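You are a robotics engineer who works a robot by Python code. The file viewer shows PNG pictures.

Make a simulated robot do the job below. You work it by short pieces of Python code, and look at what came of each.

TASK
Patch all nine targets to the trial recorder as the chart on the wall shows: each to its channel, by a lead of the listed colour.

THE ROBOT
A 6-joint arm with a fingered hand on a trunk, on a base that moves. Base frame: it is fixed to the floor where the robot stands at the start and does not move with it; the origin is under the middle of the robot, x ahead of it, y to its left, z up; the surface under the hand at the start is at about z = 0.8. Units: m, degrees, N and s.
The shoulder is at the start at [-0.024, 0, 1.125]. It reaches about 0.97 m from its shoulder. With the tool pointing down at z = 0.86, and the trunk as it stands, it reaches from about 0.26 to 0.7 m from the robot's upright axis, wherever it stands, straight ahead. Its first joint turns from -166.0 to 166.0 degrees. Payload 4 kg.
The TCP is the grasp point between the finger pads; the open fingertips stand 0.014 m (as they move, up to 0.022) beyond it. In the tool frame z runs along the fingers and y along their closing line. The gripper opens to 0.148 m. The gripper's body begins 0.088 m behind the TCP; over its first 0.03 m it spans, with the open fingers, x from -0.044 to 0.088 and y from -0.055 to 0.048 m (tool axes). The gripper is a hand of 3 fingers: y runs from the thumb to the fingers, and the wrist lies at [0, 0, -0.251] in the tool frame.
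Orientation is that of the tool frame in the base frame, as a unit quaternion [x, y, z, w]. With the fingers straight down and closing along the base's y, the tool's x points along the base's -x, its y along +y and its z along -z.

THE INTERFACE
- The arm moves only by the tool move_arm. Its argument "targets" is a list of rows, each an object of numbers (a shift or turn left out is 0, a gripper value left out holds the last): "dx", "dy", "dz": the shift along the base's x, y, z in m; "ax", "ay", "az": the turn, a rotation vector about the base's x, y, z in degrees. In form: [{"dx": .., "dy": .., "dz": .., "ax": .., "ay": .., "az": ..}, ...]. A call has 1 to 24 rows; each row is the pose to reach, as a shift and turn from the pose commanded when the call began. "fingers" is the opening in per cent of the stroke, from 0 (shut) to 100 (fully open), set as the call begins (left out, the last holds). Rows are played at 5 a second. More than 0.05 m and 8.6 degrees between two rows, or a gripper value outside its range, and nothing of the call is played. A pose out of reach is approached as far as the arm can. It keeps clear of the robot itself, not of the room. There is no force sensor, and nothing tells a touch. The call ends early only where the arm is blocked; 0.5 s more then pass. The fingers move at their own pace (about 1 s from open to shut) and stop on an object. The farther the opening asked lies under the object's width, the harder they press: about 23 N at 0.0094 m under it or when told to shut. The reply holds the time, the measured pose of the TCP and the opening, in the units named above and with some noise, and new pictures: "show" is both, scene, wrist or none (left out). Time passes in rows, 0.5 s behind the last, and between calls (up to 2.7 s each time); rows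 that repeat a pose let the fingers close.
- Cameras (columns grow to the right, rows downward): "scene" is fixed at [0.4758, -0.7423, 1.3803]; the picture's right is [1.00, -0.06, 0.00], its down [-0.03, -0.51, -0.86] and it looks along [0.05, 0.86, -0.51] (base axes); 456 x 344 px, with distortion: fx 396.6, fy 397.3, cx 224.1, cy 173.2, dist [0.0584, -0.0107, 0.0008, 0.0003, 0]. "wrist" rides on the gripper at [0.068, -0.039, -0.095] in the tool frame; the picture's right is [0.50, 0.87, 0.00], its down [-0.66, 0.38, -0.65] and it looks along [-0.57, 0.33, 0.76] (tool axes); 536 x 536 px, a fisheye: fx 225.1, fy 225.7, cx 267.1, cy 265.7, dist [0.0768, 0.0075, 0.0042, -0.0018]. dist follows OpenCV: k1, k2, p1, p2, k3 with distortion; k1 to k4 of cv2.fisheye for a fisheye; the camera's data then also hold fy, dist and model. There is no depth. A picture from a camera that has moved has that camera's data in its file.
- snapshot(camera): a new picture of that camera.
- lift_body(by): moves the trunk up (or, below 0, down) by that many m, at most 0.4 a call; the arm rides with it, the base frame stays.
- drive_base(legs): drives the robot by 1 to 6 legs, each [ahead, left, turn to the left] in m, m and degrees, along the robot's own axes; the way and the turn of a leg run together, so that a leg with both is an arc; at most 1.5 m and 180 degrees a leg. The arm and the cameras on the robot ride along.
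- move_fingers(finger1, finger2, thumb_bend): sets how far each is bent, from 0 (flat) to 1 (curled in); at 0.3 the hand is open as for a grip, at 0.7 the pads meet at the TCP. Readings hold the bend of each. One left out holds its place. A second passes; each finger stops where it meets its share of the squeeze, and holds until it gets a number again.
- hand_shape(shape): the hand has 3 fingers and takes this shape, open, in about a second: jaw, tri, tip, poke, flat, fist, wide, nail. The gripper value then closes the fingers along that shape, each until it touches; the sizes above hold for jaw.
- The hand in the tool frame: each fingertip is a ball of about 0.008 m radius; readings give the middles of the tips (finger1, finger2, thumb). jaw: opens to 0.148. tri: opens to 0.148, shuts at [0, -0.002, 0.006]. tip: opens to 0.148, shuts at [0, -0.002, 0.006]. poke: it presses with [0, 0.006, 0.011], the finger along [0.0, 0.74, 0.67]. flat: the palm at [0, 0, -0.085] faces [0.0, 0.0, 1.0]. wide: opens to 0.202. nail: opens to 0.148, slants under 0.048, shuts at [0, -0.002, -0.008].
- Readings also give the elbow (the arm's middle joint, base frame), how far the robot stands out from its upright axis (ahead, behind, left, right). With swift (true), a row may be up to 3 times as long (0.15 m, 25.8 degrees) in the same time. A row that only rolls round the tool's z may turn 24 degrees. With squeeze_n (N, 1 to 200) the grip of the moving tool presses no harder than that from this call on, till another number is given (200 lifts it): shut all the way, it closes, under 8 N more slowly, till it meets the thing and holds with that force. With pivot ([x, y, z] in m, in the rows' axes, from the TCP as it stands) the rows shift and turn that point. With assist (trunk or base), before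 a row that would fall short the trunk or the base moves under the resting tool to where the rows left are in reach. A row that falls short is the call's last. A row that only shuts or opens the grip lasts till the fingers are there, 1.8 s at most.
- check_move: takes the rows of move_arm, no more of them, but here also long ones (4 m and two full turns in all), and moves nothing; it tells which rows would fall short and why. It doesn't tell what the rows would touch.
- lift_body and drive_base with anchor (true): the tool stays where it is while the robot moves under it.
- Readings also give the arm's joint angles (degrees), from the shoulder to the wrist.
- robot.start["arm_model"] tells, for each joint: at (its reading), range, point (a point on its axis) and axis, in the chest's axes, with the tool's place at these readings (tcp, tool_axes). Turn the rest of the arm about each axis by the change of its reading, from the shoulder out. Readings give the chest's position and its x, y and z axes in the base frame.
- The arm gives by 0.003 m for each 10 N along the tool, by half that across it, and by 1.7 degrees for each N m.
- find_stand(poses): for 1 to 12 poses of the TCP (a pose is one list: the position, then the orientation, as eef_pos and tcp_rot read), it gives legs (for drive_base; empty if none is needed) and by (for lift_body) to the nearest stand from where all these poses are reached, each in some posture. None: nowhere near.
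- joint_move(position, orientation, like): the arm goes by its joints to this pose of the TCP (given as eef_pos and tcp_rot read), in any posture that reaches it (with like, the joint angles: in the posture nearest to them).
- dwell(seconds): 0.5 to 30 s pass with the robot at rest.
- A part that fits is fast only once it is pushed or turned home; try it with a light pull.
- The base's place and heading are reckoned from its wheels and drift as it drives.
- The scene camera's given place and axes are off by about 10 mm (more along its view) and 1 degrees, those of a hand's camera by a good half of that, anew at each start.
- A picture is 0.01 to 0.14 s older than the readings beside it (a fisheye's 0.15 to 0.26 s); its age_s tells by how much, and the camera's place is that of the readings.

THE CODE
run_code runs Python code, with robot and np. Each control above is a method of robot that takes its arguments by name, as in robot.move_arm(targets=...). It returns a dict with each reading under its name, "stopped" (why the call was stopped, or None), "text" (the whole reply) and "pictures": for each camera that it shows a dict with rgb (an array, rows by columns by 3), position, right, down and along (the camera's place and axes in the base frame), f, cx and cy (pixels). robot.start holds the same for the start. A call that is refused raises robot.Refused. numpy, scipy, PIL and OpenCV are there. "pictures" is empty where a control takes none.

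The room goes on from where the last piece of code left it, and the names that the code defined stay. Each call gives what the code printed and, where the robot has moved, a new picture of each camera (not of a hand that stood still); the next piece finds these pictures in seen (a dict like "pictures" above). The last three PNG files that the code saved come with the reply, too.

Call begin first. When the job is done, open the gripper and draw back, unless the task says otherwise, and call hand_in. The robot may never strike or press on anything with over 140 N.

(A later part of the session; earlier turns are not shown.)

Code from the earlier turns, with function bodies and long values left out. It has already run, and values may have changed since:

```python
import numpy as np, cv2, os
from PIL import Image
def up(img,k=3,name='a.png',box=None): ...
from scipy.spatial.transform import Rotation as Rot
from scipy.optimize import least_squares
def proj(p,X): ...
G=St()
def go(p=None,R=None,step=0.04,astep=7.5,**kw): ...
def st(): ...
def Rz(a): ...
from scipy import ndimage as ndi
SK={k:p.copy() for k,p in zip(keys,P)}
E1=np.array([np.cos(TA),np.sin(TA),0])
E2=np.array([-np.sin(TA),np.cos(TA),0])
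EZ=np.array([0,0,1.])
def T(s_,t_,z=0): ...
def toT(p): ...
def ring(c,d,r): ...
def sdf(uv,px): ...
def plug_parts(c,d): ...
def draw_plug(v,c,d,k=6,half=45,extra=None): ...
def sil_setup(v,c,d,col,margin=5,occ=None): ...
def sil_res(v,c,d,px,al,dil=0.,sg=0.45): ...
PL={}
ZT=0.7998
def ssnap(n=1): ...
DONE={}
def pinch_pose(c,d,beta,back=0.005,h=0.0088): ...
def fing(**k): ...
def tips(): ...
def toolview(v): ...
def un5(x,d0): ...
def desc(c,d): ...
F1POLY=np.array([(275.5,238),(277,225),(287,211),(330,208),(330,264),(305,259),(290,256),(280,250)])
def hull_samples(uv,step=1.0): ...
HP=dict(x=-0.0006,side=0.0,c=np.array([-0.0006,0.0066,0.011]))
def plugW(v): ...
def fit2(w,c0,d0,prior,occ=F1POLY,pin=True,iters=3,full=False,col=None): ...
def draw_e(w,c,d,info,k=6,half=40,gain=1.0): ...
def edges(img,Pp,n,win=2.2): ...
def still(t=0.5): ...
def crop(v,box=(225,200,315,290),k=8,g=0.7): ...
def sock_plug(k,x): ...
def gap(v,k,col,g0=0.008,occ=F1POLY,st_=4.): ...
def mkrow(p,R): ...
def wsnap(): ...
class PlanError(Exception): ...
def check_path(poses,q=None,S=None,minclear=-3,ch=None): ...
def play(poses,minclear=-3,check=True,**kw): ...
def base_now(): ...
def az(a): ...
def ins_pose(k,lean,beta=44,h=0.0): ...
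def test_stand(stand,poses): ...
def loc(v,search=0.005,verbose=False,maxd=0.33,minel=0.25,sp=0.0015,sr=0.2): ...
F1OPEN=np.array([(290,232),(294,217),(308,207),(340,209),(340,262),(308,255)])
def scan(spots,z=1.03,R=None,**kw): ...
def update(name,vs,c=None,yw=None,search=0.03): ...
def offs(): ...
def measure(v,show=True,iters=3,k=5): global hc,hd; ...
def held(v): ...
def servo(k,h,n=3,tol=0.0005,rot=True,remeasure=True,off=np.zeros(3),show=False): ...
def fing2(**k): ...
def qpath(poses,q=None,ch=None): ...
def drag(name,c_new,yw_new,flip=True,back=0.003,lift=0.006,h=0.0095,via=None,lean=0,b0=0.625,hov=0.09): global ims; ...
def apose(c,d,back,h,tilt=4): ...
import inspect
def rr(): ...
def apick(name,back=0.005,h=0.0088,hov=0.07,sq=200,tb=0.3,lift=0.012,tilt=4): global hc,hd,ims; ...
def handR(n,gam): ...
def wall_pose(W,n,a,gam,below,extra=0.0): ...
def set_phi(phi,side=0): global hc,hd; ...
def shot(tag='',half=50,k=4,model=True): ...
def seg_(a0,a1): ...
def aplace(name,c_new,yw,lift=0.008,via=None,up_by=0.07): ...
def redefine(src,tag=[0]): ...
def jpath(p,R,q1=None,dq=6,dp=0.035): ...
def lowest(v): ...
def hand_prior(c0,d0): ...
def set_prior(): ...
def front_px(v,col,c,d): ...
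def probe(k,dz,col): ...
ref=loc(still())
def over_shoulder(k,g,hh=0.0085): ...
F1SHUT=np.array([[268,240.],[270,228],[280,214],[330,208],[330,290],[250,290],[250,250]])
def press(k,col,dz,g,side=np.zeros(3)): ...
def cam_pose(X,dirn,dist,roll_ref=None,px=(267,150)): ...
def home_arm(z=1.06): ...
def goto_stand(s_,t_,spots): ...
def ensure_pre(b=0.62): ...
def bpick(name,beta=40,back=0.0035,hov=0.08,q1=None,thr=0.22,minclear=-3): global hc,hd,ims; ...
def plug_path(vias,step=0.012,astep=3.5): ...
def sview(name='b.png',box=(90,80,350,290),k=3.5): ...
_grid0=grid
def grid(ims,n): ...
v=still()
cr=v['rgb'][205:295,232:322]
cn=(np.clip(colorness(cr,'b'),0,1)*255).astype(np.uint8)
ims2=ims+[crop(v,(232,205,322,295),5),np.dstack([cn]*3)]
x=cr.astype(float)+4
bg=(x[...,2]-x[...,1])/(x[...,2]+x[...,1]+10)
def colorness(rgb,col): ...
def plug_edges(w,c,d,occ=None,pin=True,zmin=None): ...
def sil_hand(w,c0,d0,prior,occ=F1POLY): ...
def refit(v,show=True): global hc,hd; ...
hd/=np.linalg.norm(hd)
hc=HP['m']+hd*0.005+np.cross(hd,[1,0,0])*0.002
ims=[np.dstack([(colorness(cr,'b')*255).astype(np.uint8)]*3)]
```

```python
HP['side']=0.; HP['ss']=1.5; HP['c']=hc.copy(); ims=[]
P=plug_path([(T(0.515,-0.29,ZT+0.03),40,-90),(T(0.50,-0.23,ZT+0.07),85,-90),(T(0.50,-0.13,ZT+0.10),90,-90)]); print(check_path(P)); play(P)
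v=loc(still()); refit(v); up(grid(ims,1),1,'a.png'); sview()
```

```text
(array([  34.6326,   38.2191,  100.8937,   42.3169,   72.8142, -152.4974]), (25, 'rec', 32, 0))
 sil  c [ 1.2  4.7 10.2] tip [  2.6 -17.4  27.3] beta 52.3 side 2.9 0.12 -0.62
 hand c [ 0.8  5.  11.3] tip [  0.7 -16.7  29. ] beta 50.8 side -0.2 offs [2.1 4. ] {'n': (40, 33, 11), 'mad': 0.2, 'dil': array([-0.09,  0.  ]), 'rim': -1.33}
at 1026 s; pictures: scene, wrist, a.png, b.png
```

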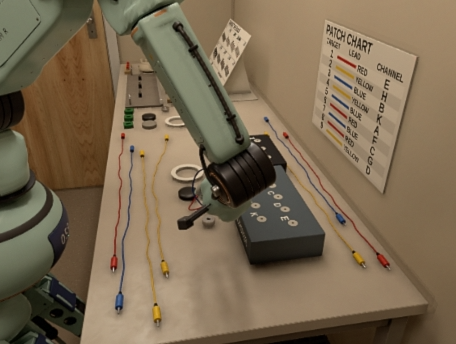

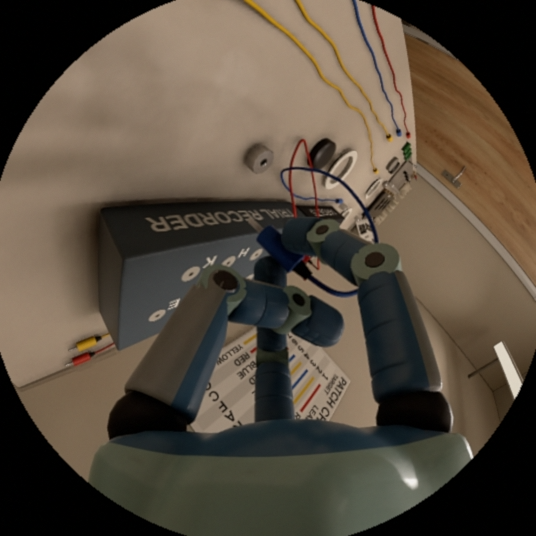

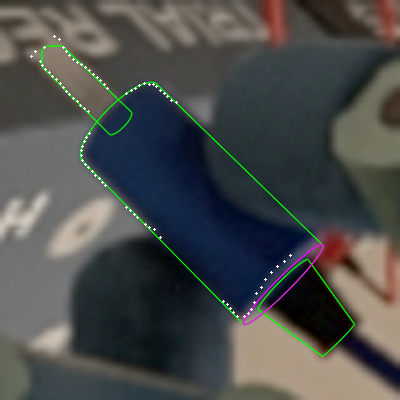

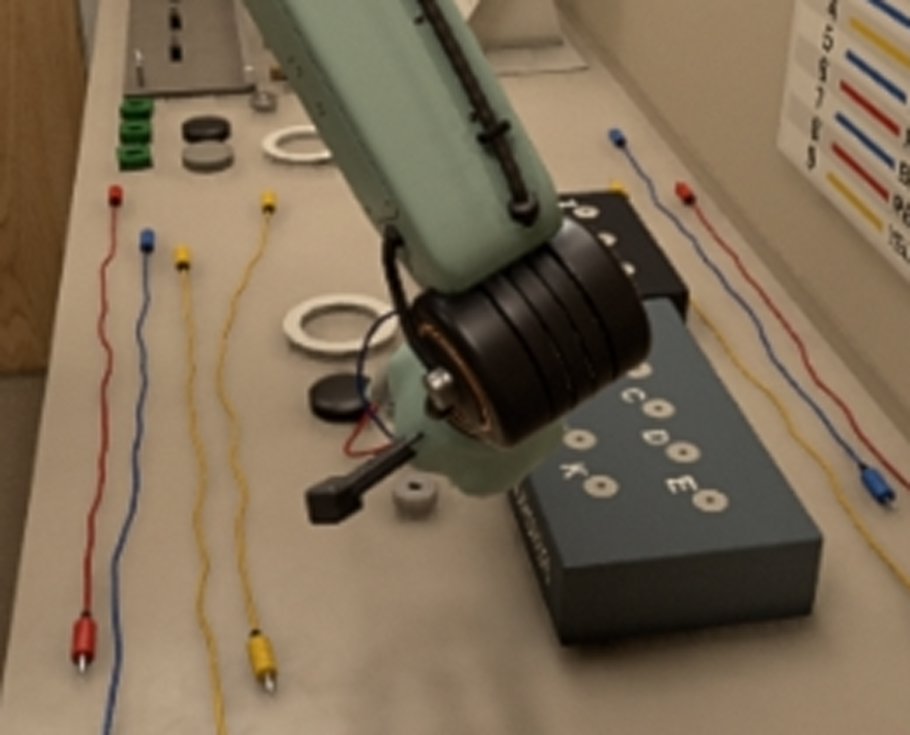

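```python
def measure(v,show=True,iters=3,k=5):
    global hc,hd
    upright=(v['Rt']@hd)[2]<-0.85 and HP['col']=='r'; w=toolview(v)
    h=fit2(w,hc,hd,hand_prior(hc,hd),full=True,iters=iters,col=HP['col'] if upright else None); hc,hd=h[:2]
    if show: ims.append(draw_e(w,*h,k=k))
    h[2].pop('E'); return h[2]
def align(k,h0=0.010):
    global ims
    v=loc(still()); refit(v,show=False); servo(k,h0,n=1,tol=0.0015); v=servo(k,0.003,n=3,rot=False,show=True)
    ims.append(draw_plug(v,v['Rt']@hc+v['tcp'],v['Rt']@hd,k=5,half=40,extra=[ring(SK[k],EZ,0.0022)])); return v
zt=SK['A'][2]; ims=[]
P=plug_path([(T(0.64,-0.07,zt+0.04),90,-80),(T(0.665,0.0,zt+0.035),90,-78),(SK['A']+[0,0,0.025],90,-78)]); print(check_path(P)); play(P)
v=align('A'); up(grid(ims,2),1.2,'a.png')
```

```text
(array([   9.952 ,   54.2514,   68.1127,   48.0128,   80.2055, -133.8731]), (41, 'PF', 8, 24))
 sil  c [ 1.2  5.2 10.7] tip [  2.3 -17.6  26.8] beta 54.7 side 2.1 0.12 -0.4
 hand c [ 0.9  5.4 11.2] tip [  1.3 -17.1  27.9] beta 53.4 side 0.9 offs [2.5 3.6] {'n': (35, 35, 0), 'mad': 0.35, 'dil': array([-0.25, -0.15]), 'rim': None}
 servo A err [  1.5   3.2 -15.7] tilt 2.4 8 0.5 c [ 0.9  5.4 11.3] tip [  1.2 -17.   28. ] beta 53.2 side 0.8 ((35, 35, 0), 0.33, None)
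 servo A err [-0.5 -2.5  0. ] tilt 2.6 7 1.33 c [ 0.8  5.2 12.1] tip [  0.4 -16.5  29.7] beta 50.9 side -0.6 ((45, 30, 0), 0.16, None)
 servo A err [-0.4 -2.4 -7.1] tilt 2.4 7 0.94 c [ 0.8  5.3 12. ] tip [  0.5 -16.5  29.6] beta 51.1 side -0.5 ((44, 29, 0), 0.2, None)
 servo A err [-0.1  1.3  0.6] tilt 0.4 6 0.13 c [ 0.8  5.3 11.9] tip [  1.  -17.   28.9] beta 52.6 side 0.4 ((43, 35, 0), 0.22, None)
 servo A err [-0.  -0.1 -0.2] tilt 1.2 7 0.22 c [ 0.8  5.  12. ] tip [  0.9 -17.   29.3] beta 51.9 side 0.2 ((39, 34, 0), 0.24, None)
at 1038 s; pictures: scene, wrist, a.png
```

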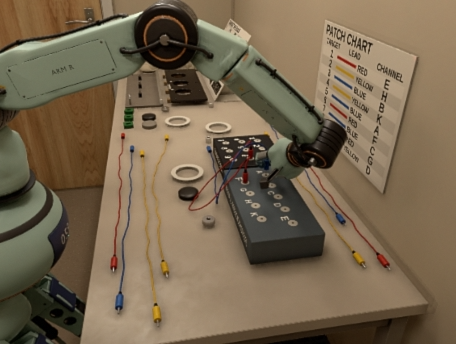

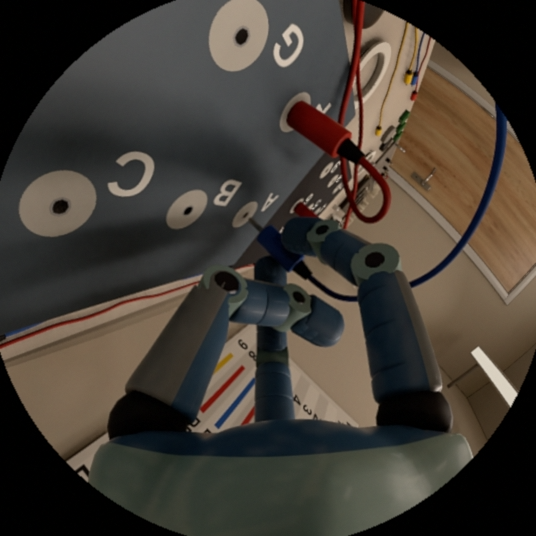

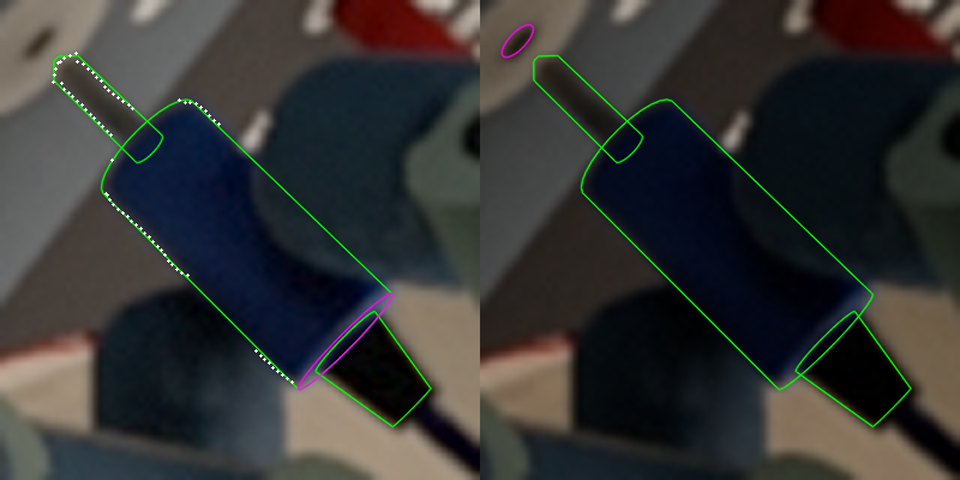

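```python
def enter(k,col,want=6.5):
    global ims,ref
    ims=[]; ref=loc(still()); G.f0=front_px(ref,col,hc,hd); w=toolview(ref); sc_=np.linalg.norm(proj(w,hc+hd*0.0145)[0]-proj(w,hc+hd*0.0135)[0])
    for i in range(12):
        go(G.p+[0,0,-0.0015],step=0.002,check=False); v=loc(still()); tip0=(plugW(v)[0]-SK[k])*1e3; f=front_px(v,col,hc,hd)-G.f0; lag=-f[0]/sc_; dep=-tip0[2]-lag
        print('  tip',np.round(tip0,1),'lag %.1f across %.1f depth %.1f'%(lag,f[1]/sc_,dep),len(v['loc']),round(v['locres'],1)); ims.append(crop(v,(226,188,306,268),3))
        if abs(tips()[0,0]-tips()[1,0])<0.021: up(grid(ims,4),1.2,'a.png'); raise PlanError('plug lost')
        if (lag>1.2 and dep<1.3) or (lag>2.0 and dep<2.6): up(grid(ims,4),1.2,'a.png'); print('BLOCKED'); return False
        if dep>want or lag>3.8: break
    up(grid(ims,4),1.2,'a.png'); G.dep=dep; return dep>4
ok=enter('A','b'); print(ok)
```

```text
tip [0.1 1.1 1.4] lag 0.2 across 0.0 depth -1.6 5 0.1
  tip [ 0.   1.  -0.1] lag 0.2 across 0.0 depth -0.1 7 0.5
  tip [ 0.1  1.  -1.2] lag 0.1 across -0.2 depth 1.1 5 0.1
  tip [ 0.  -0.1 -3. ] lag 0.6 across -0.1 depth 2.4 6 0.1
  tip [-0.   0.8 -4. ] lag 1.0 across -0.2 depth 3.0 5 0.1
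  tip [-0.1  0.5 -5.3] lag 1.6 across -0.1 depth 3.7 6 0.1
  tip [-0.2  0.1 -6.6] lag 2.7 across 0.0 depth 3.9 6 0.2
  tip [ 0.4  0.6 -8.7] lag 4.8 across 0.5 depth 3.8 3 0.0
False
at 1047 s; pictures: scene, wrist, a.png
```

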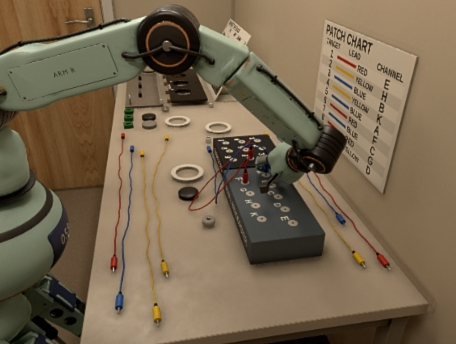

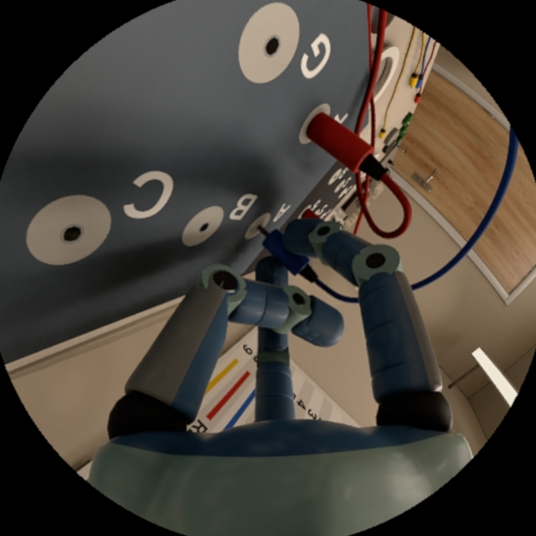

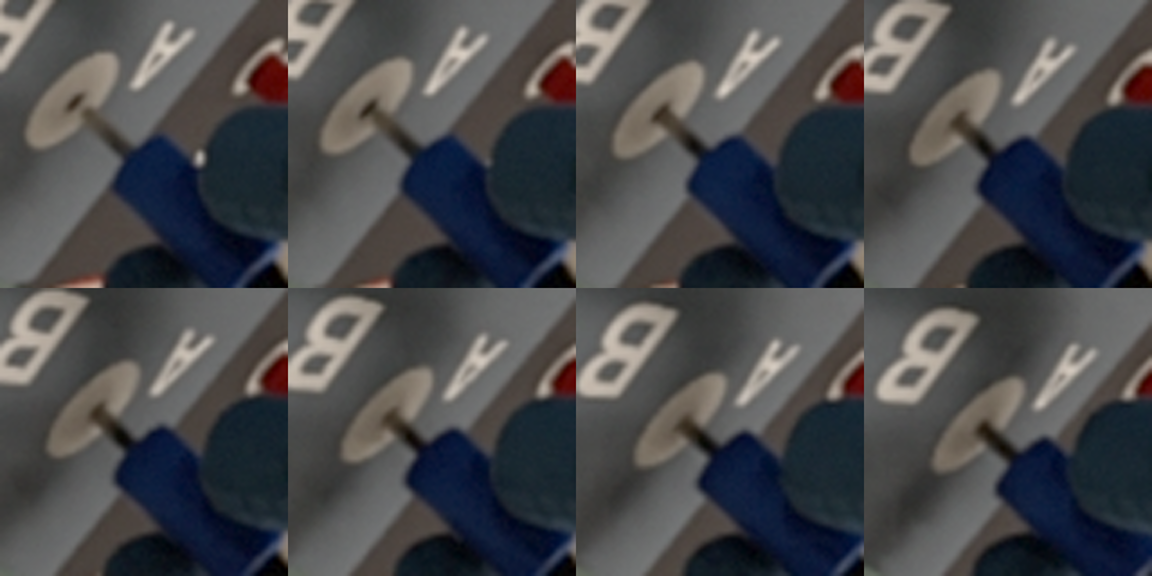

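```python
F1MID=np.array([[281,238.],[282,225],[291,211],[330,208],[330,264],[305,262],[287,252]])
PB_=np.array([0,0.0038,0.007])
def over_shoulder(k,top,hh=0.0085):
    for i in range(4):
        v=loc(still()); e=top+[0,0,hh]-(v['tcp']+v['Rt']@PB_); print('  shoulder err',np.round(e*1e3,1),len(v['loc']))
        if np.linalg.norm(e)<0.001: break
        go(G.p+e*(1 if i<2 else 0.7),step=0.005,check=False)
    return v
def release(k,col,g0):
    global ims
    ims=[]; v=loc(wsnap()); x,e=gap(v,k,col,g0); print(' held gap %.1f'%(x[0]*1e3),np.round(np.degrees(x[1:3]),1),round(e,2)); ims.append(draw_plug(v,*sock_plug(k,x),k=4,half=40))
    go(G.p+[0,0,0.001],check=False); fing2(finger1=0.632,finger2=0.632); v=loc(still()); x,e=gap(v,k,col,x[0],occ=F1MID)
    print(' free gap %.1f'%(x[0]*1e3),np.round(np.degrees(x[1:3]),1),round(e,2)); ims.append(draw_plug(v,*sock_plug(k,x),k=4,half=40)); up(grid(ims,3),1.2,'a.png'); return x,e
x,e=release('A','b',0.010)
```

```text
held gap 10.0 [-0.  -0.1] 0.18
 free gap 10.2 [3.6 1. ] 0.13
at 1049 s; pictures: scene, wrist, a.png
```

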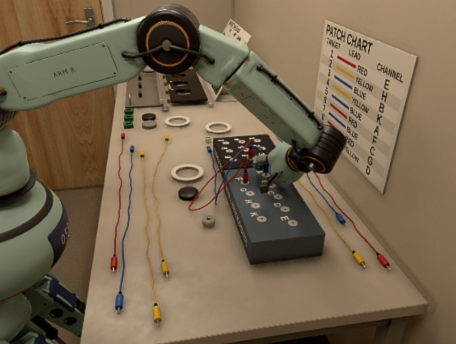

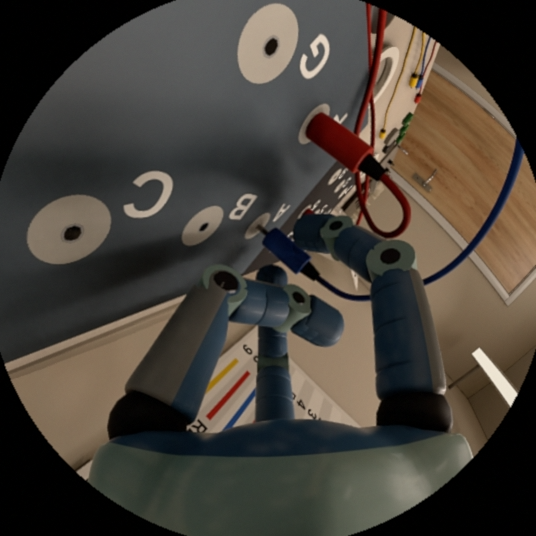

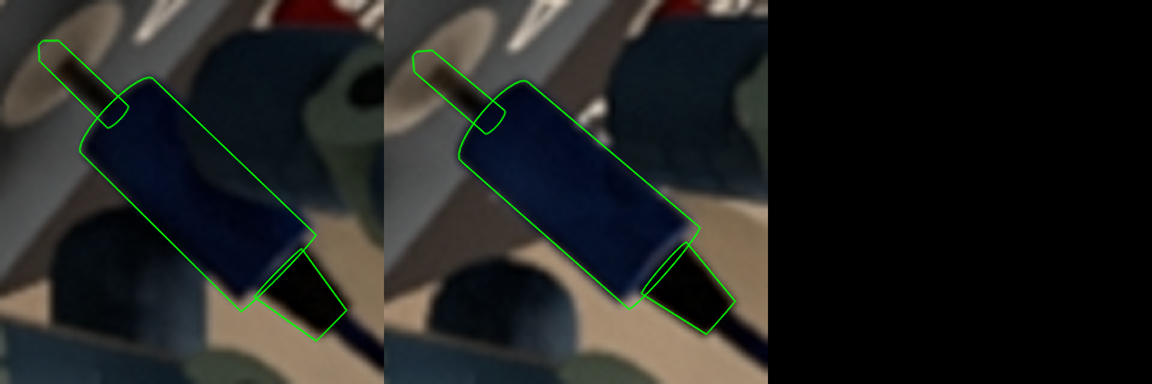

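```python
def press(k,col,dz,g,side=np.zeros(3)):
    go(G.p+[0,0,-dz]+side,step=0.002,check=False); v=loc(still()); x,e=gap(v,k,col,max(g-0.001,0),occ=F1SHUT)
    m=v['tcp']+v['Rt']@tips()[:2].mean(0)-SK[k]
    print('  gap %.1f'%(x[0]*1e3),np.round(np.degrees(x[1:3])),round(e,2),'tips',np.round((m-[0,0,x[0]+0.028])*1e3,1),'sep %.0f'%((tips()[0,0]-tips()[1,0])*1e3),len(v['loc']))
    ims.append(draw_plug(v,*sock_plug(k,x),k=3,half=40)); return x[0],m-[0,0,x[0]+0.028]
def seat(k,col,x,over=0.0125):
    global ims
    ims=[]; g=x[0]; c,d=sock_plug(k,[g,x[1]*0.5,x[2]*0.5]); over_shoulder(k,c-d*0.014)
    fing(finger1=0.67,finger2=0.67); fing(finger1=0.705,finger2=0.705); v=loc(still()); m=v['tcp']+v['Rt']@tips()[:2].mean(0)-SK[k]
    print('  closed, tips',np.round((m-[0,0,g+0.028])*1e3,1),np.round(tips()[:2].ravel()*1e3,1)); ims.append(draw_plug(v,*sock_plug(k,x),k=3,half=40))
    zend=G.p[2]-(m[2]-0.028-0.0069)-over+0.0015; side=np.r_[-np.clip(m[:2],-0.0025,0.0025)*0.7,0]; hist=[]
    while G.p[2]>zend+0.0003:
        g,m=press(k,col,min(0.0025,G.p[2]-zend),g,side); hist.append(g); side=np.r_[-np.clip(m[:2],-0.002,0.002)*0.4,0]
        if np.linalg.norm(m[:2])>0.005 or m[2]<0.0005: print('  OFF THE SHOULDER'); break
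    up(grid(ims,4),1.2,'a.png'); return hist
def leave(k,name,out=0.035,up_=0.10):
    global ims
    col=name[0]; ims=[]; go(G.p+[0,0,0.005],step=0.0025,check=False); fing2(finger1=0.615,finger2=0.615)
    v=loc(still()); x,e=gap(v,k,col,0.001,occ=F1OPEN); print(' free gap %.1f'%(x[0]*1e3),np.round(np.degrees(x[1:3]),1),round(e,2)); ims.append(draw_plug(v,*sock_plug(k,[0,0,0]),k=6,half=36))
    if x[0]>0.002: up(grid(ims,1),1,'c.png'); print(' NOT HOME'); return x
    go(G.p+G.lean*out+[0,0,0.012],step=0.01); DONE[k]=name[:2]; PL.pop(name,None)
    go(G.p+G.lean*0.02+[0,0,up_],step=0.025); up(grid(ims,1),1,'c.png'); return x
h=seat('A','b',x)
```

```text
shoulder err [-3.9  4.3 24.9] 3
  shoulder err [ 0.5 -0.6 -0.2] 3
  closed, tips [-1.1 -1.1  8. ] [ 8.   2.   6.4 -8.6  1.9  7.3]
  gap 6.7 [-1.  1.] 0.07 tips [-0.2 -0.2 10.2] sep 16 6
  gap 5.8 [-0.  2.] 0.07 tips [-0.2  0.5  9.9] sep 17 3
  gap 5.4 [0. 3.] 0.06 tips [-0.8 -0.1 10. ] sep 16 6
  gap 4.2 [2. 3.] 0.05 tips [-1.1  0.3  6.5] sep 18 4
  gap 4.6 [-0.  5.] 0.06 tips [-0.   0.4  4.5] sep 18 3
  gap 3.8 [0. 3.] 0.06 tips [-0.7  1.   5.5] sep 17 5
  gap 2.6 [-3.  2.] 0.08 tips [0.  1.7 4.4] sep 16 3
  gap 0.8 [-1.  2.] 0.05 tips [-0.9  0.8  3.2] sep 18 5
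  gap 0.7 [-2.  1.] 0.06 tips [-1.   1.8  3.9] sep 17 4
at 1066 s; pictures: scene, wrist, a.png
```

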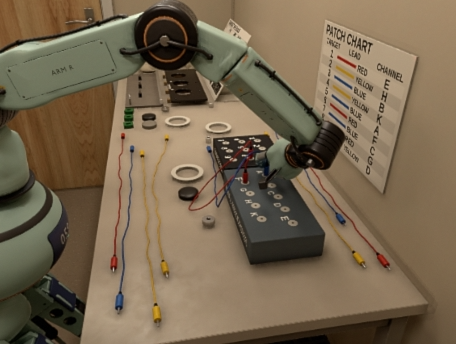

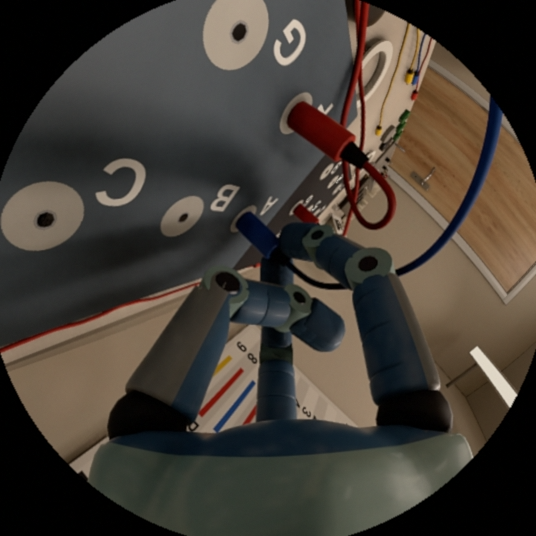

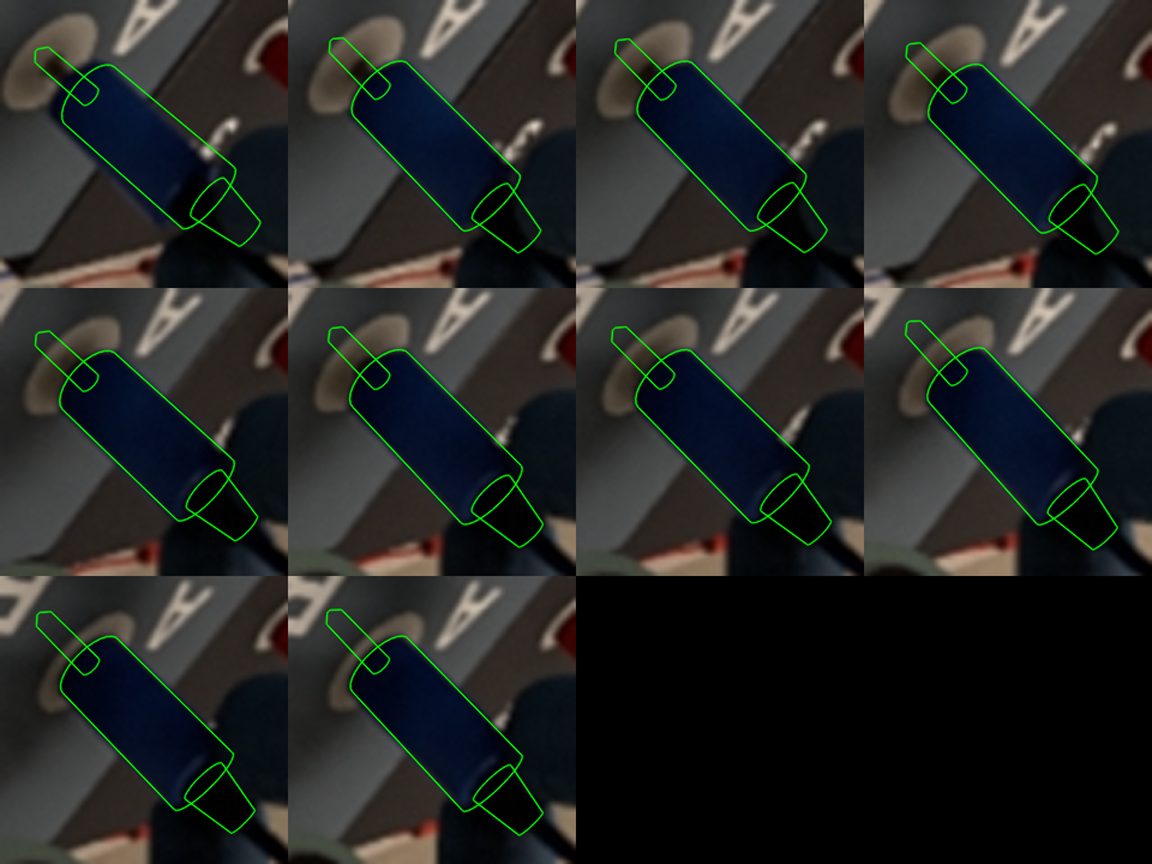

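```python
ims=[]; g=h[-1]
for i in range(2): g,m=press('A','b',0.0018,g)
src=inspect.getsource(seat).replace("over=0.0125","over=0.019").replace("        if np.linalg.norm(m[:2])>0.005","        if len(hist)>2 and hist[-1]<0.002 and hist[-3]-hist[-1]<0.0006 and hist[-2]-hist[-1]<0.0004: break\n        if np.linalg.norm(m[:2])>0.005").replace("min(0.0025,G.p[2]-zend)","min(0.0025 if g>0.002 else 0.0018,G.p[2]-zend)")
redefine(src)
x=leave('A','b2R'); sview()
```

```text
gap 0.7 [-2.  1.] 0.05 tips [-1.3  2.2  4.1] sep 17 3
  gap 0.7 [-1.  1.] 0.06 tips [-0.6  2.   3.6] sep 18 5
 free gap 0.5 [-2.  -3.8] 0.09
at 1072 s; pictures: scene, wrist, c.png, b.png
```

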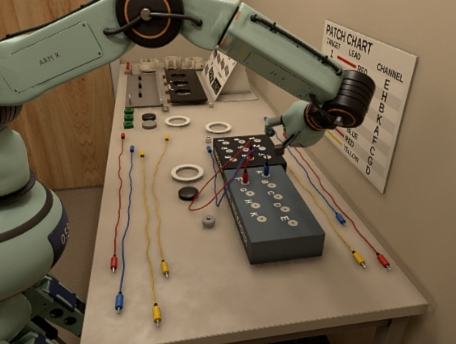

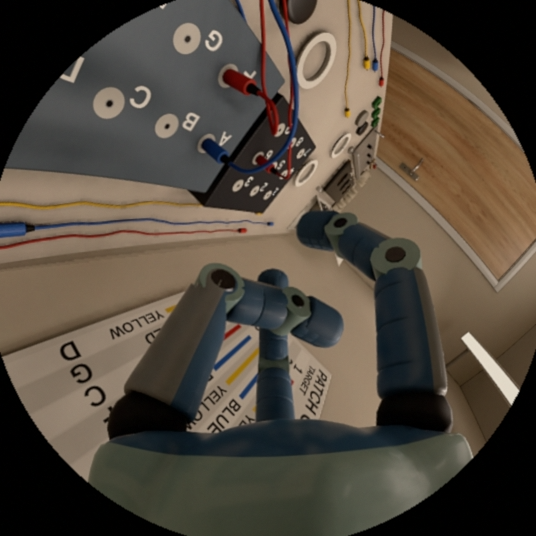

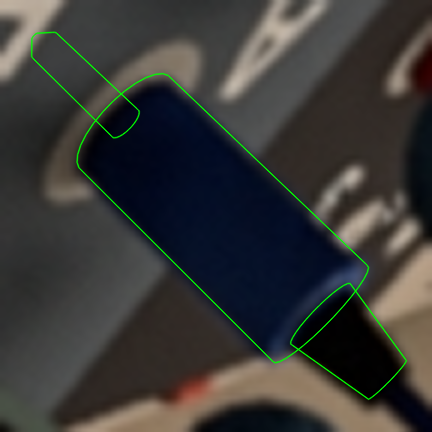

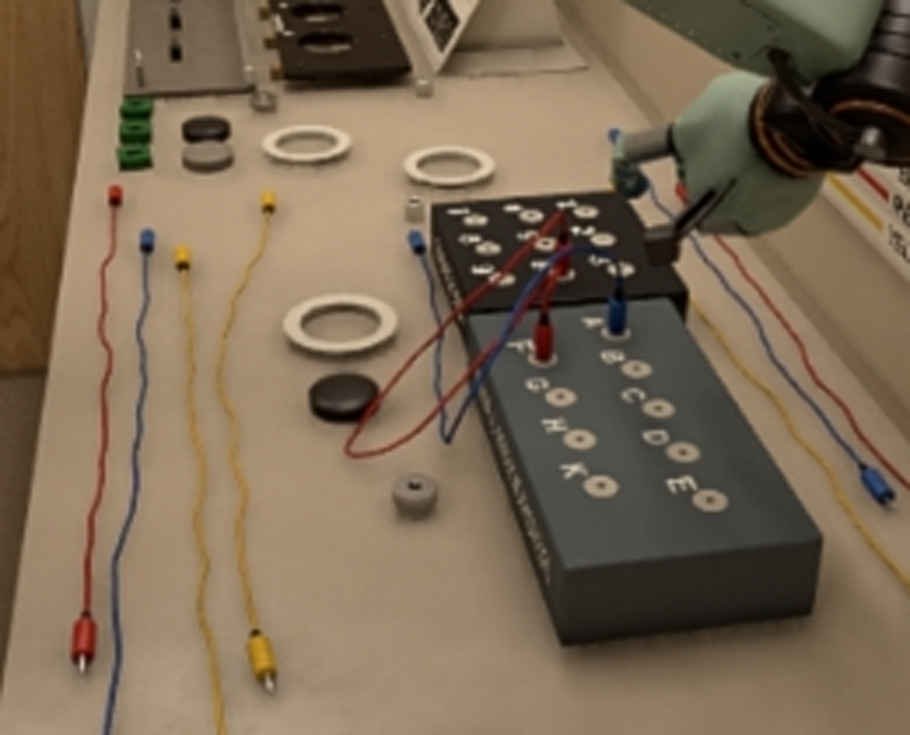

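```python
def to_base(p,R): return list(map(float,G.WR.T@(p-G.Wt)))+list(map(float,Rot.from_matrix(G.WR.T@R).as_quat()))
for s_,t_,b in ((0.81,-0.079,45),(0.81,-0.079,60),(0.81,-0.15,45),(0.833,-0.23,45),(0.79,-0.2,45)):
    p,R=pinch_pose(T(s_,t_),az(-90),b,0.004); r=robot.find_stand(poses=[to_base(p,R)]); print(s_,t_,b,r['text'][:200].replace('\n',' | '))
p,R=pinch_pose(T(0.81,-0.15),az(-90),45,0.004)
print(robot.check_move(targets=[mkrow(p+[0,0,0.2],R),mkrow(p,R)])['text'])
print(G.last['text'])
```

```text
0.81 -0.079 45 legs: [[0.075, 0.075, 0.0]] | by: -0.1
0.81 -0.079 60 legs: [[0.075, 0.075, 0.0]] | by: -0.1
0.81 -0.15 45 legs: [[0.075, 0.0, 0.0]] | by: -0.1
0.833 -0.23 45 legs: [[0.45, -0.525, 0.0]] | by: -0.1
0.79 -0.2 45 legs: [[0.075, 0.0, 0.0]] | by: -0.1
would fall short: row 1, 2 (row 1: the arm is stretched; short by 0.028 m and 13.0 degrees; no clear posture reaches the last pose from here; it does with the base 0.1 m ahead and 0.0 to the left; it does with the tool turned by [23.0, -12.0, 15.0] degrees about the base axes; with assist the robot looks for a place from which the rows are in reach)
fingertips at the last pose, as now bent (base frame): [[0.803, -0.054, 0.806], [0.844, -0.048, 0.806], [0.819, -0.008, 0.827]]
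clock: 1072.4
eef_pos: [0.671, 0.0752, 1.0028]
tcp_rot: [-0.148, 0.883, 0.441, -0.067]
width: 0.0372
shape: fingers
bend: [0.61, 0.61, 1.0]
fingertips: [[0.0204, 0.0116, 0.006], [-0.0208, 0.0135, 0.0064], [-0.0007, 0.0284, -0.0397]]
joint angles: [15.0, 51.4, 0.0, 60.6, 47.4, 91.5, -130.0]
elbow: [0.42, -0.0648, 1.2916]
joints allow a turn about the tool's z of: [300.0, -40.0]
trunk travel left (down, up): [-0.277, 0.04]
robot x, y, heading: [0.1037, -0.0218, 6.5]
stands out: [0.673, 0.277, 0.338, 0.26]
chest position: [0.0515, -0.0262, 1.1312]
chest axes: [[0.9846, 0.1163, -0.1303], [-0.1173, 0.9931, 0.0], [0.1294, 0.0153, 0.9915]]
at 1072 s; pictures: scene, wrist
```

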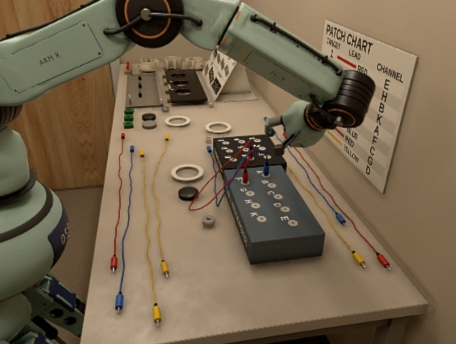

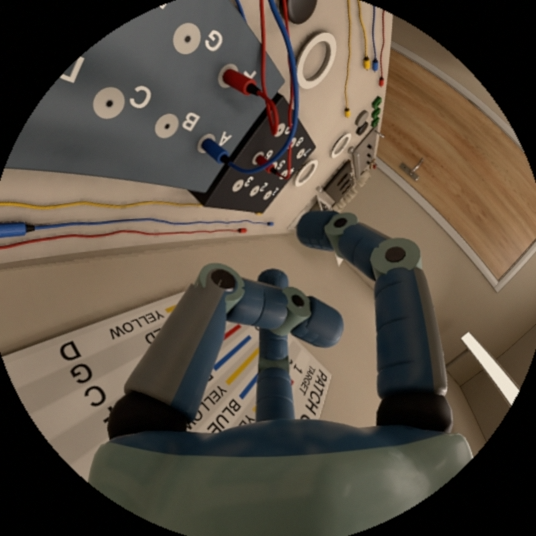

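```python
sc=ssnap(); im=cv2.resize(sc['rgb'][60:344,0:200],None,fx=4,fy=4,interpolation=cv2.INTER_CUBIC)
bt=toT(base_now()[0])
for s_ in (0.18,0.2,0.22,0.235):
    pts=np.array([proj(sc,T(s_,bt[1],z))[0] for z in np.arange(0.4,1.01,0.05)]); q=((pts-[0,60]+0.5)*4).astype(np.int32)
    cv2.polylines(im,[q],False,(255,0,0) if s_==0.235 else (0,255,255),1)
    u=(proj(sc,T(s_,bt[1],0.78))[0]-[0,60]+0.5)*4; cv2.circle(im,tuple(u.astype(int)),3,(255,0,255),-1)
Image.fromarray(im).save('a.png'); print(bt)
```

```text
[ 0.0984 -0.0313 -0.0007]
at 1072 s; pictures: a.png
```

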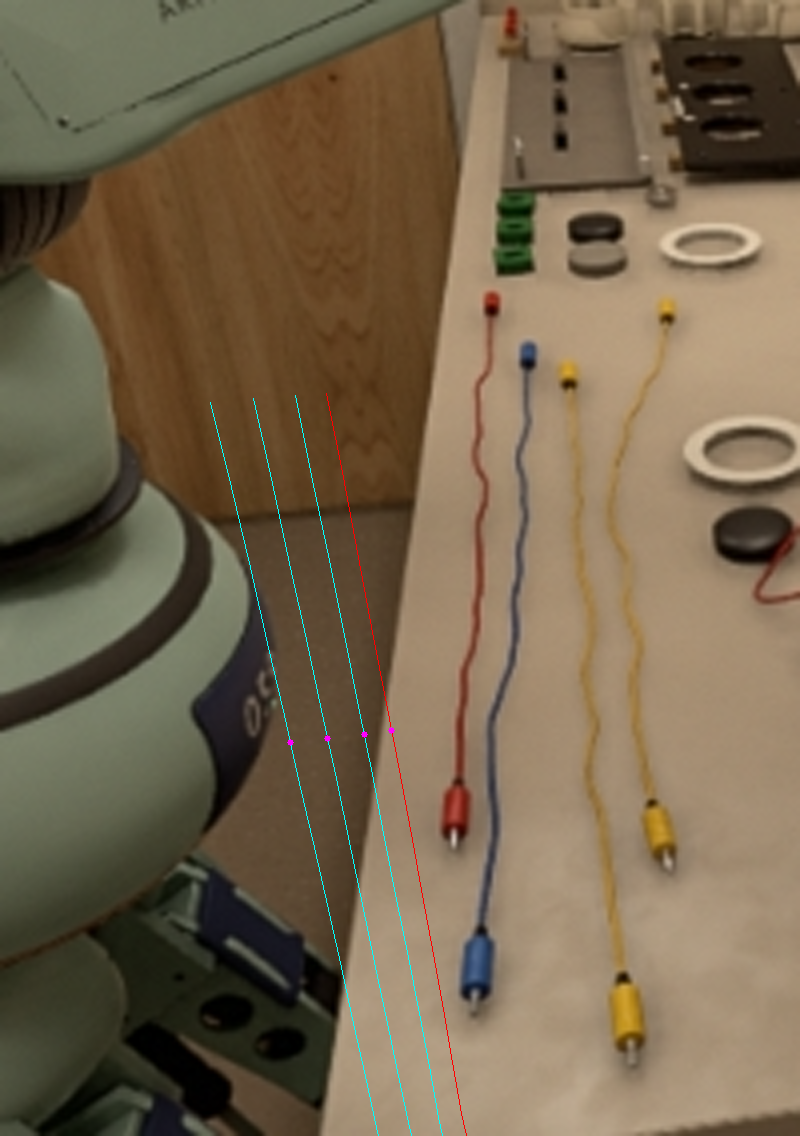

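```python
c,d=PL['b3R']; G.cur='b3R'
poses={}
for dy in (5,8):
  for b in (42,48):
    poses[(dy,b)]=pinch_pose(c,Rz(dy)@d,b,0.0035)
poses['B']=ins_pose('B',az(-80),48,-0.014)
test_stand((0.115,0.06),poses)
src=inspect.getsource(bpick).replace("minclear=-3):","minclear=-3,dyaw=0):").replace("pinch_pose(c,d,beta,back)","pinch_pose(c,Rz(dyaw)@d,beta,back)")
src=src.replace("HP['side']=0.6*side+0.4*HP['side']; HP['ss']=2.\n    refit(v);","HP['side']=0.6*side+0.4*HP['side']; HP['ss']=4.; HP['beta']=beta\n    refit(v); HP['beta']=None; HP['side']=float(np.degrees(np.arcsin(hd[0]))); HP['ss']=1.5; HP['c']=hc.copy();")
assert "HP['beta']=beta" in src
redefine(src)
def hand_prior(c0,d0):
    def f(c,d):
        m=HP['m']; s_=(m-c)@d; xp=c[0]+d[0]*s_; b=HP.get('beta')
        return np.r_[(xp-HP['x'])/0.0002,(d[0]-np.radians(HP['side']))/np.radians(HP['ss']),(c-HP['c'])/0.004,(d-d0)/0.3,0 if b is None else (np.degrees(np.arctan2(-d[1],d[2]))-b)/1.5]
    return f
ensure_pre(0.62)
v=goto_stand(0.115,0.06,[(0.62,-0.06),(0.66,-0.08)])
vs=[v]+scan([(0.72,-0.10)],z=1.02)
for n in ('b3R','y3R','r3R'): update(n,vs)
up(vs[-1]['rgb'],2,'a.png')
```

```text
(5, 42) [ -4.  80.  28. -52.  72. -71.]  wall (11, 14)
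   (5, 48) [ -2.  77.  31. -46.  69. -74.]  wall (11, 14)
   (8, 42) [ -4.  76.  37. -54.  67. -68.]  wall (14, 14)
   (8, 48) [ -2.  74.  38. -48.  65. -73.]  wall (14, 14)
   B [  22.   60.   63.   42.   84. -140.]  rec (9, 9)
drove None [ 0.1151  0.0597 -0.0007] -0.13281432725228698 [0.0571, 0.0662, 1.132]
loc KkHhGgfEeDdCcBb [-1.4  0.9 -0.2] [ 0.11 -0.04  0.07] 0.07
loc KkHhGgEeDdCcBba [-0.3 -0.9  0.5] [-0.04 -0.09 -0.24] 0.12
W [-3.3  3.7 -0.6] 0.13
b3R [0.815  0.0185] st [ 0.8113 -0.0798] -83.2 0.07
y3R [ 0.8073 -0.121 ] st [ 0.7869 -0.2172] -81.2 0.11
r3R [ 0.8557 -0.1294] st [ 0.8339 -0.2315] -83.4 0.1
at 1083 s; pictures: scene, wrist, a.png
```

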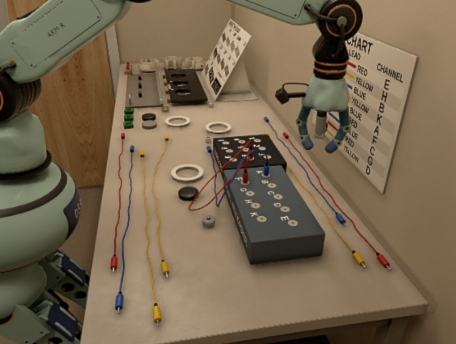

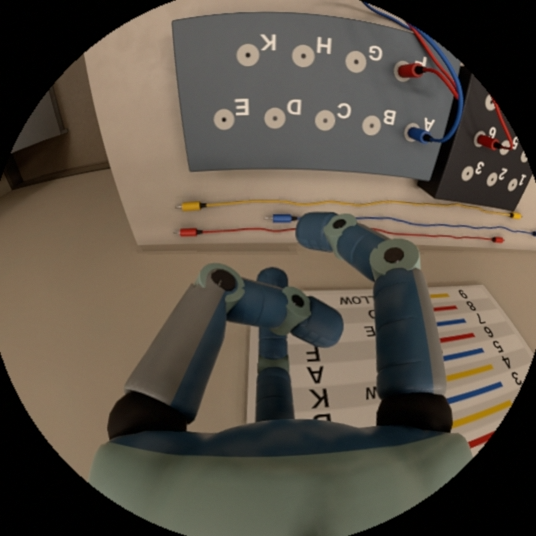

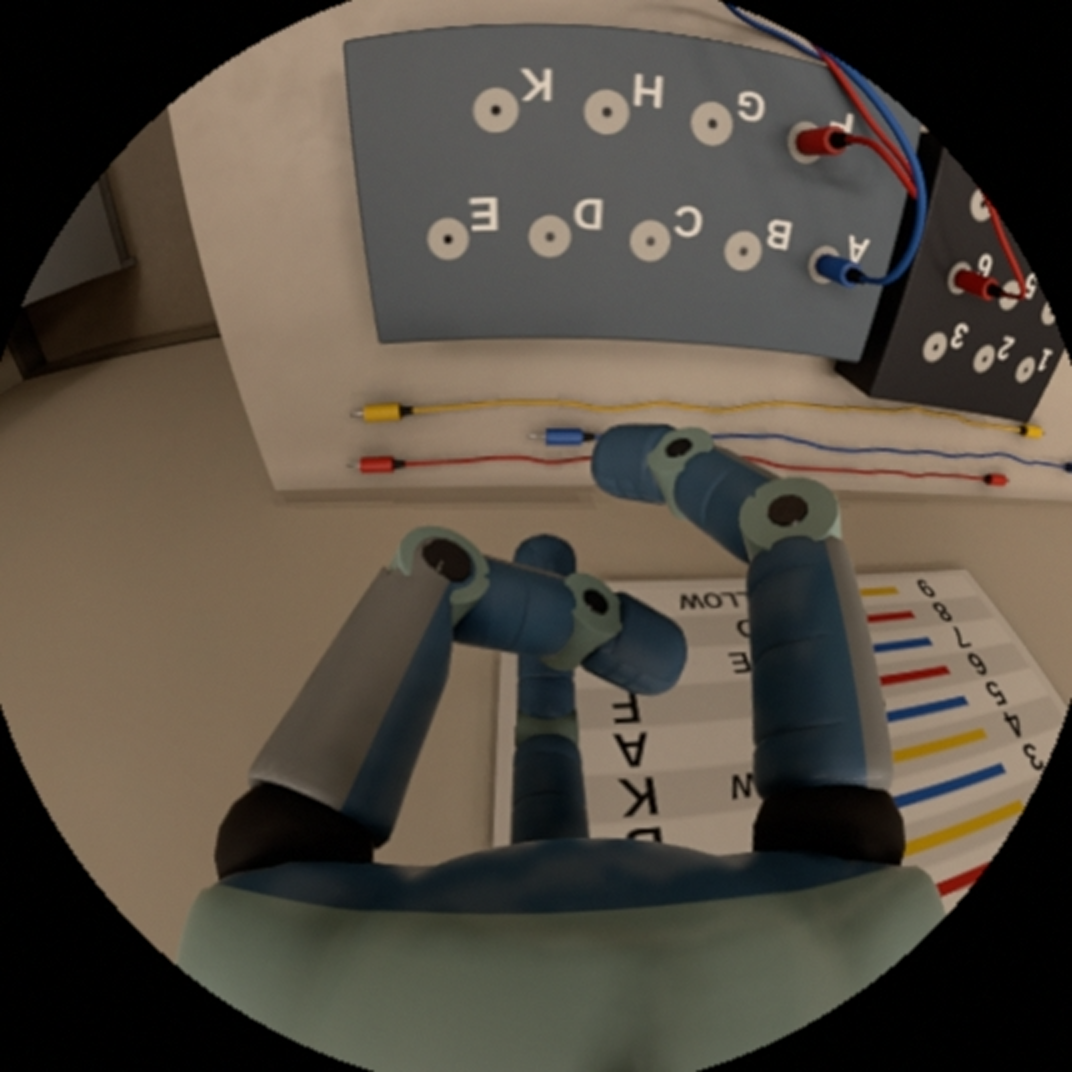

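```python
def top(v,s_,t_,half=0.08,res=0.0002,z=ZT+0.002,name=None,halfy=None,marks=()):
    """top view in table axes: up is deeper (s), left is left (t)"""
    c=T(s_,t_,z); n=int(2*half/res); m=int(2*(halfy or half)/res); a=(np.arange(n)-n/2)*res; b=(np.arange(m)-m/2)*res
    X=c[None,None]-a[None,:,None]*E2-b[:,None,None]*E1; uv=proj(v,X.reshape(-1,3)).reshape(m,n,2).astype(np.float32)
    im=cv2.remap(v['rgb'],uv[...,0],uv[...,1],cv2.INTER_CUBIC); stp=0.01 if half<0.1 else 0.05
    for t1 in np.arange(np.ceil((t_-half)/stp),(t_+half)/stp)*stp:
        u=int(n/2-(t1-t_)/res); cv2.line(im,(u,0),(u,8),(0,255,0),1)
        if round(t1/stp)%2==0 or stp>0.01: cv2.putText(im,'%.2f'%t1,(u-16,20),0,0.4,(0,255,0),1)
    for s1 in np.arange(np.ceil((s_-(halfy or half))/stp),(s_+(halfy or half))/stp)*stp:
        u=int(m/2-(s1-s_)/res); cv2.line(im,(0,u),(8,u),(0,255,0),1); cv2.putText(im,'%.2f'%s1,(10,u+4),0,0.4,(0,255,0),1)
    for X_,r_ in marks:
        q=toT(X_); cv2.circle(im,(int(n/2-(q[1]-t_)/res),int(m/2-(q[0]-s_)/res)),int(r_/res),(255,0,255),1)
    if name: Image.fromarray(im).save(name)
    return im
c,d=PL['b3R']; p,R=pinch_pose(c,Rz(7)@d,44,0.0035); play(jpath(p+[0,0,0.07],R)); v=loc(still(),verbose=True); update('b3R',[v]); st()
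sd=np.cross(EZ,d); top(v,0.81,-0.09,0.07,0.00016,name='a.png',halfy=0.05,marks=[(c-d*0.0035+sd*0.016*s_,0.0075) for s_ in (-1,1)]);
```

```text
b3R not seen
t 1085.5 pos [0.8182, 0.0131, 0.8886] err mm [ 0.2 -1.4 -0.4] deg [-0.09 -0.13 -0.17] w 0.0369 bend [0.62, 0.62, 0.98] q [-3.1, 68.9, 0.0, 39.6, -50.4, 69.9, -72.8]
at 1085 s; pictures: scene, wrist, a.png
```

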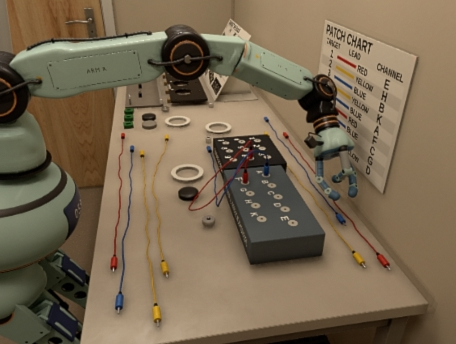

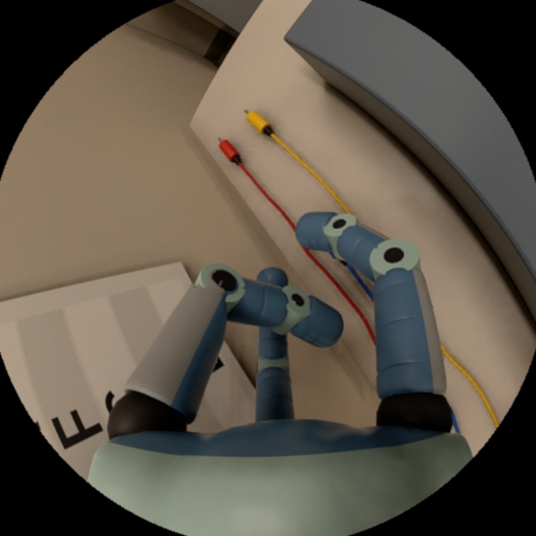

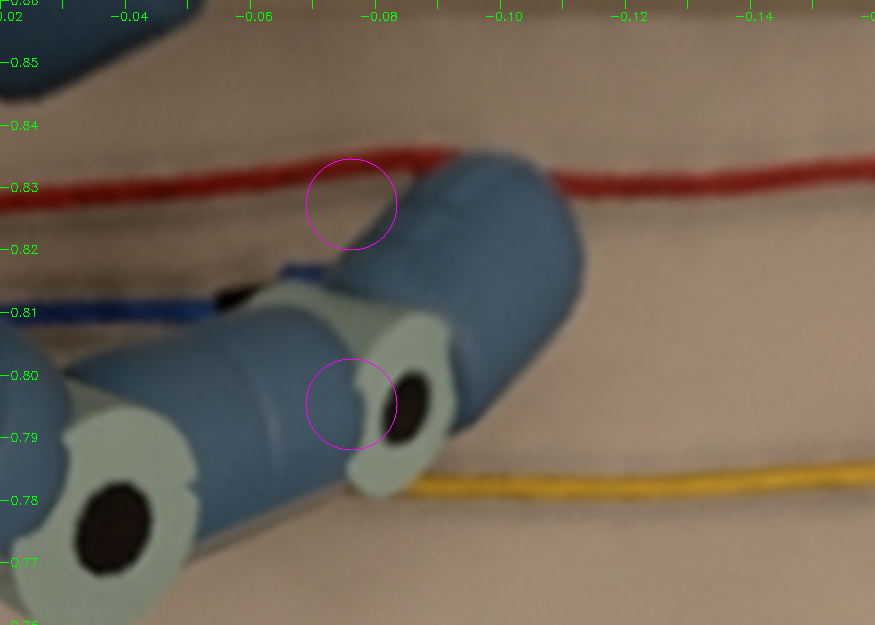

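```python
src=inspect.getsource(bpick).replace("dyaw=0):","dyaw=0,b0=0.62):").replace("ensure_pre(0.62)","ensure_pre(b0)").replace("oc=lambda px:sdf(F1OPEN,px)<1","oc=lambda px:sdf(F1OPEN if b0<0.625 else F1MID,px)<1")
redefine(src)
v=bpick('b3R',44,hov=0,dyaw=6,b0=0.633); st()
```

```text
approach 2 [ 0.  -0.5 -0.7] [ 0.15 -0.9 ]
 down 3.9:0.01 2.7:0.01 1.9:0.01 1.0:0.28 0.1:0.98
 before closing x -0.2 [ 17.3   9.    5.9 -18.    9.4   6.1]
 closed c [-0.7  4.7 12.3] tip [  2.7 -14.6  32.3] beta 43.9 side 7.0 [ 12.9   4.7   7.  -13.1   3.8   6.8] offs (np.float64(4.1), np.float64(3.5)) 0.17
 sil  c [ 0.9  3.3 10. ] tip [  4.3 -16.3  29.6] beta 45.0 side 6.9 0.12 -0.29
 hand c [ 0.9  3.6 10. ] tip [  3.6 -16.   29.8] beta 44.8 side 5.6 offs [1.8 2.7] {'n': (34, 32, 0), 'mad': 0.12, 'dil': array([ 0.28, -0.53]), 'rim': None}
 tips [ 12.9   4.7   7.  -13.1   3.8   6.8]
t 1099.7 pos [0.8175, 0.0146, 0.835] err mm [ 0.7 -1.3 -0.9] deg [-0.07  0.07  0.16] w 0.0379 bend [0.67, 0.67, 1.0] q [-3.2, 77.2, 0.0, 30.9, -49.8, 71.3, -72.2]
at 1100 s; pictures: scene, wrist, a.png
```

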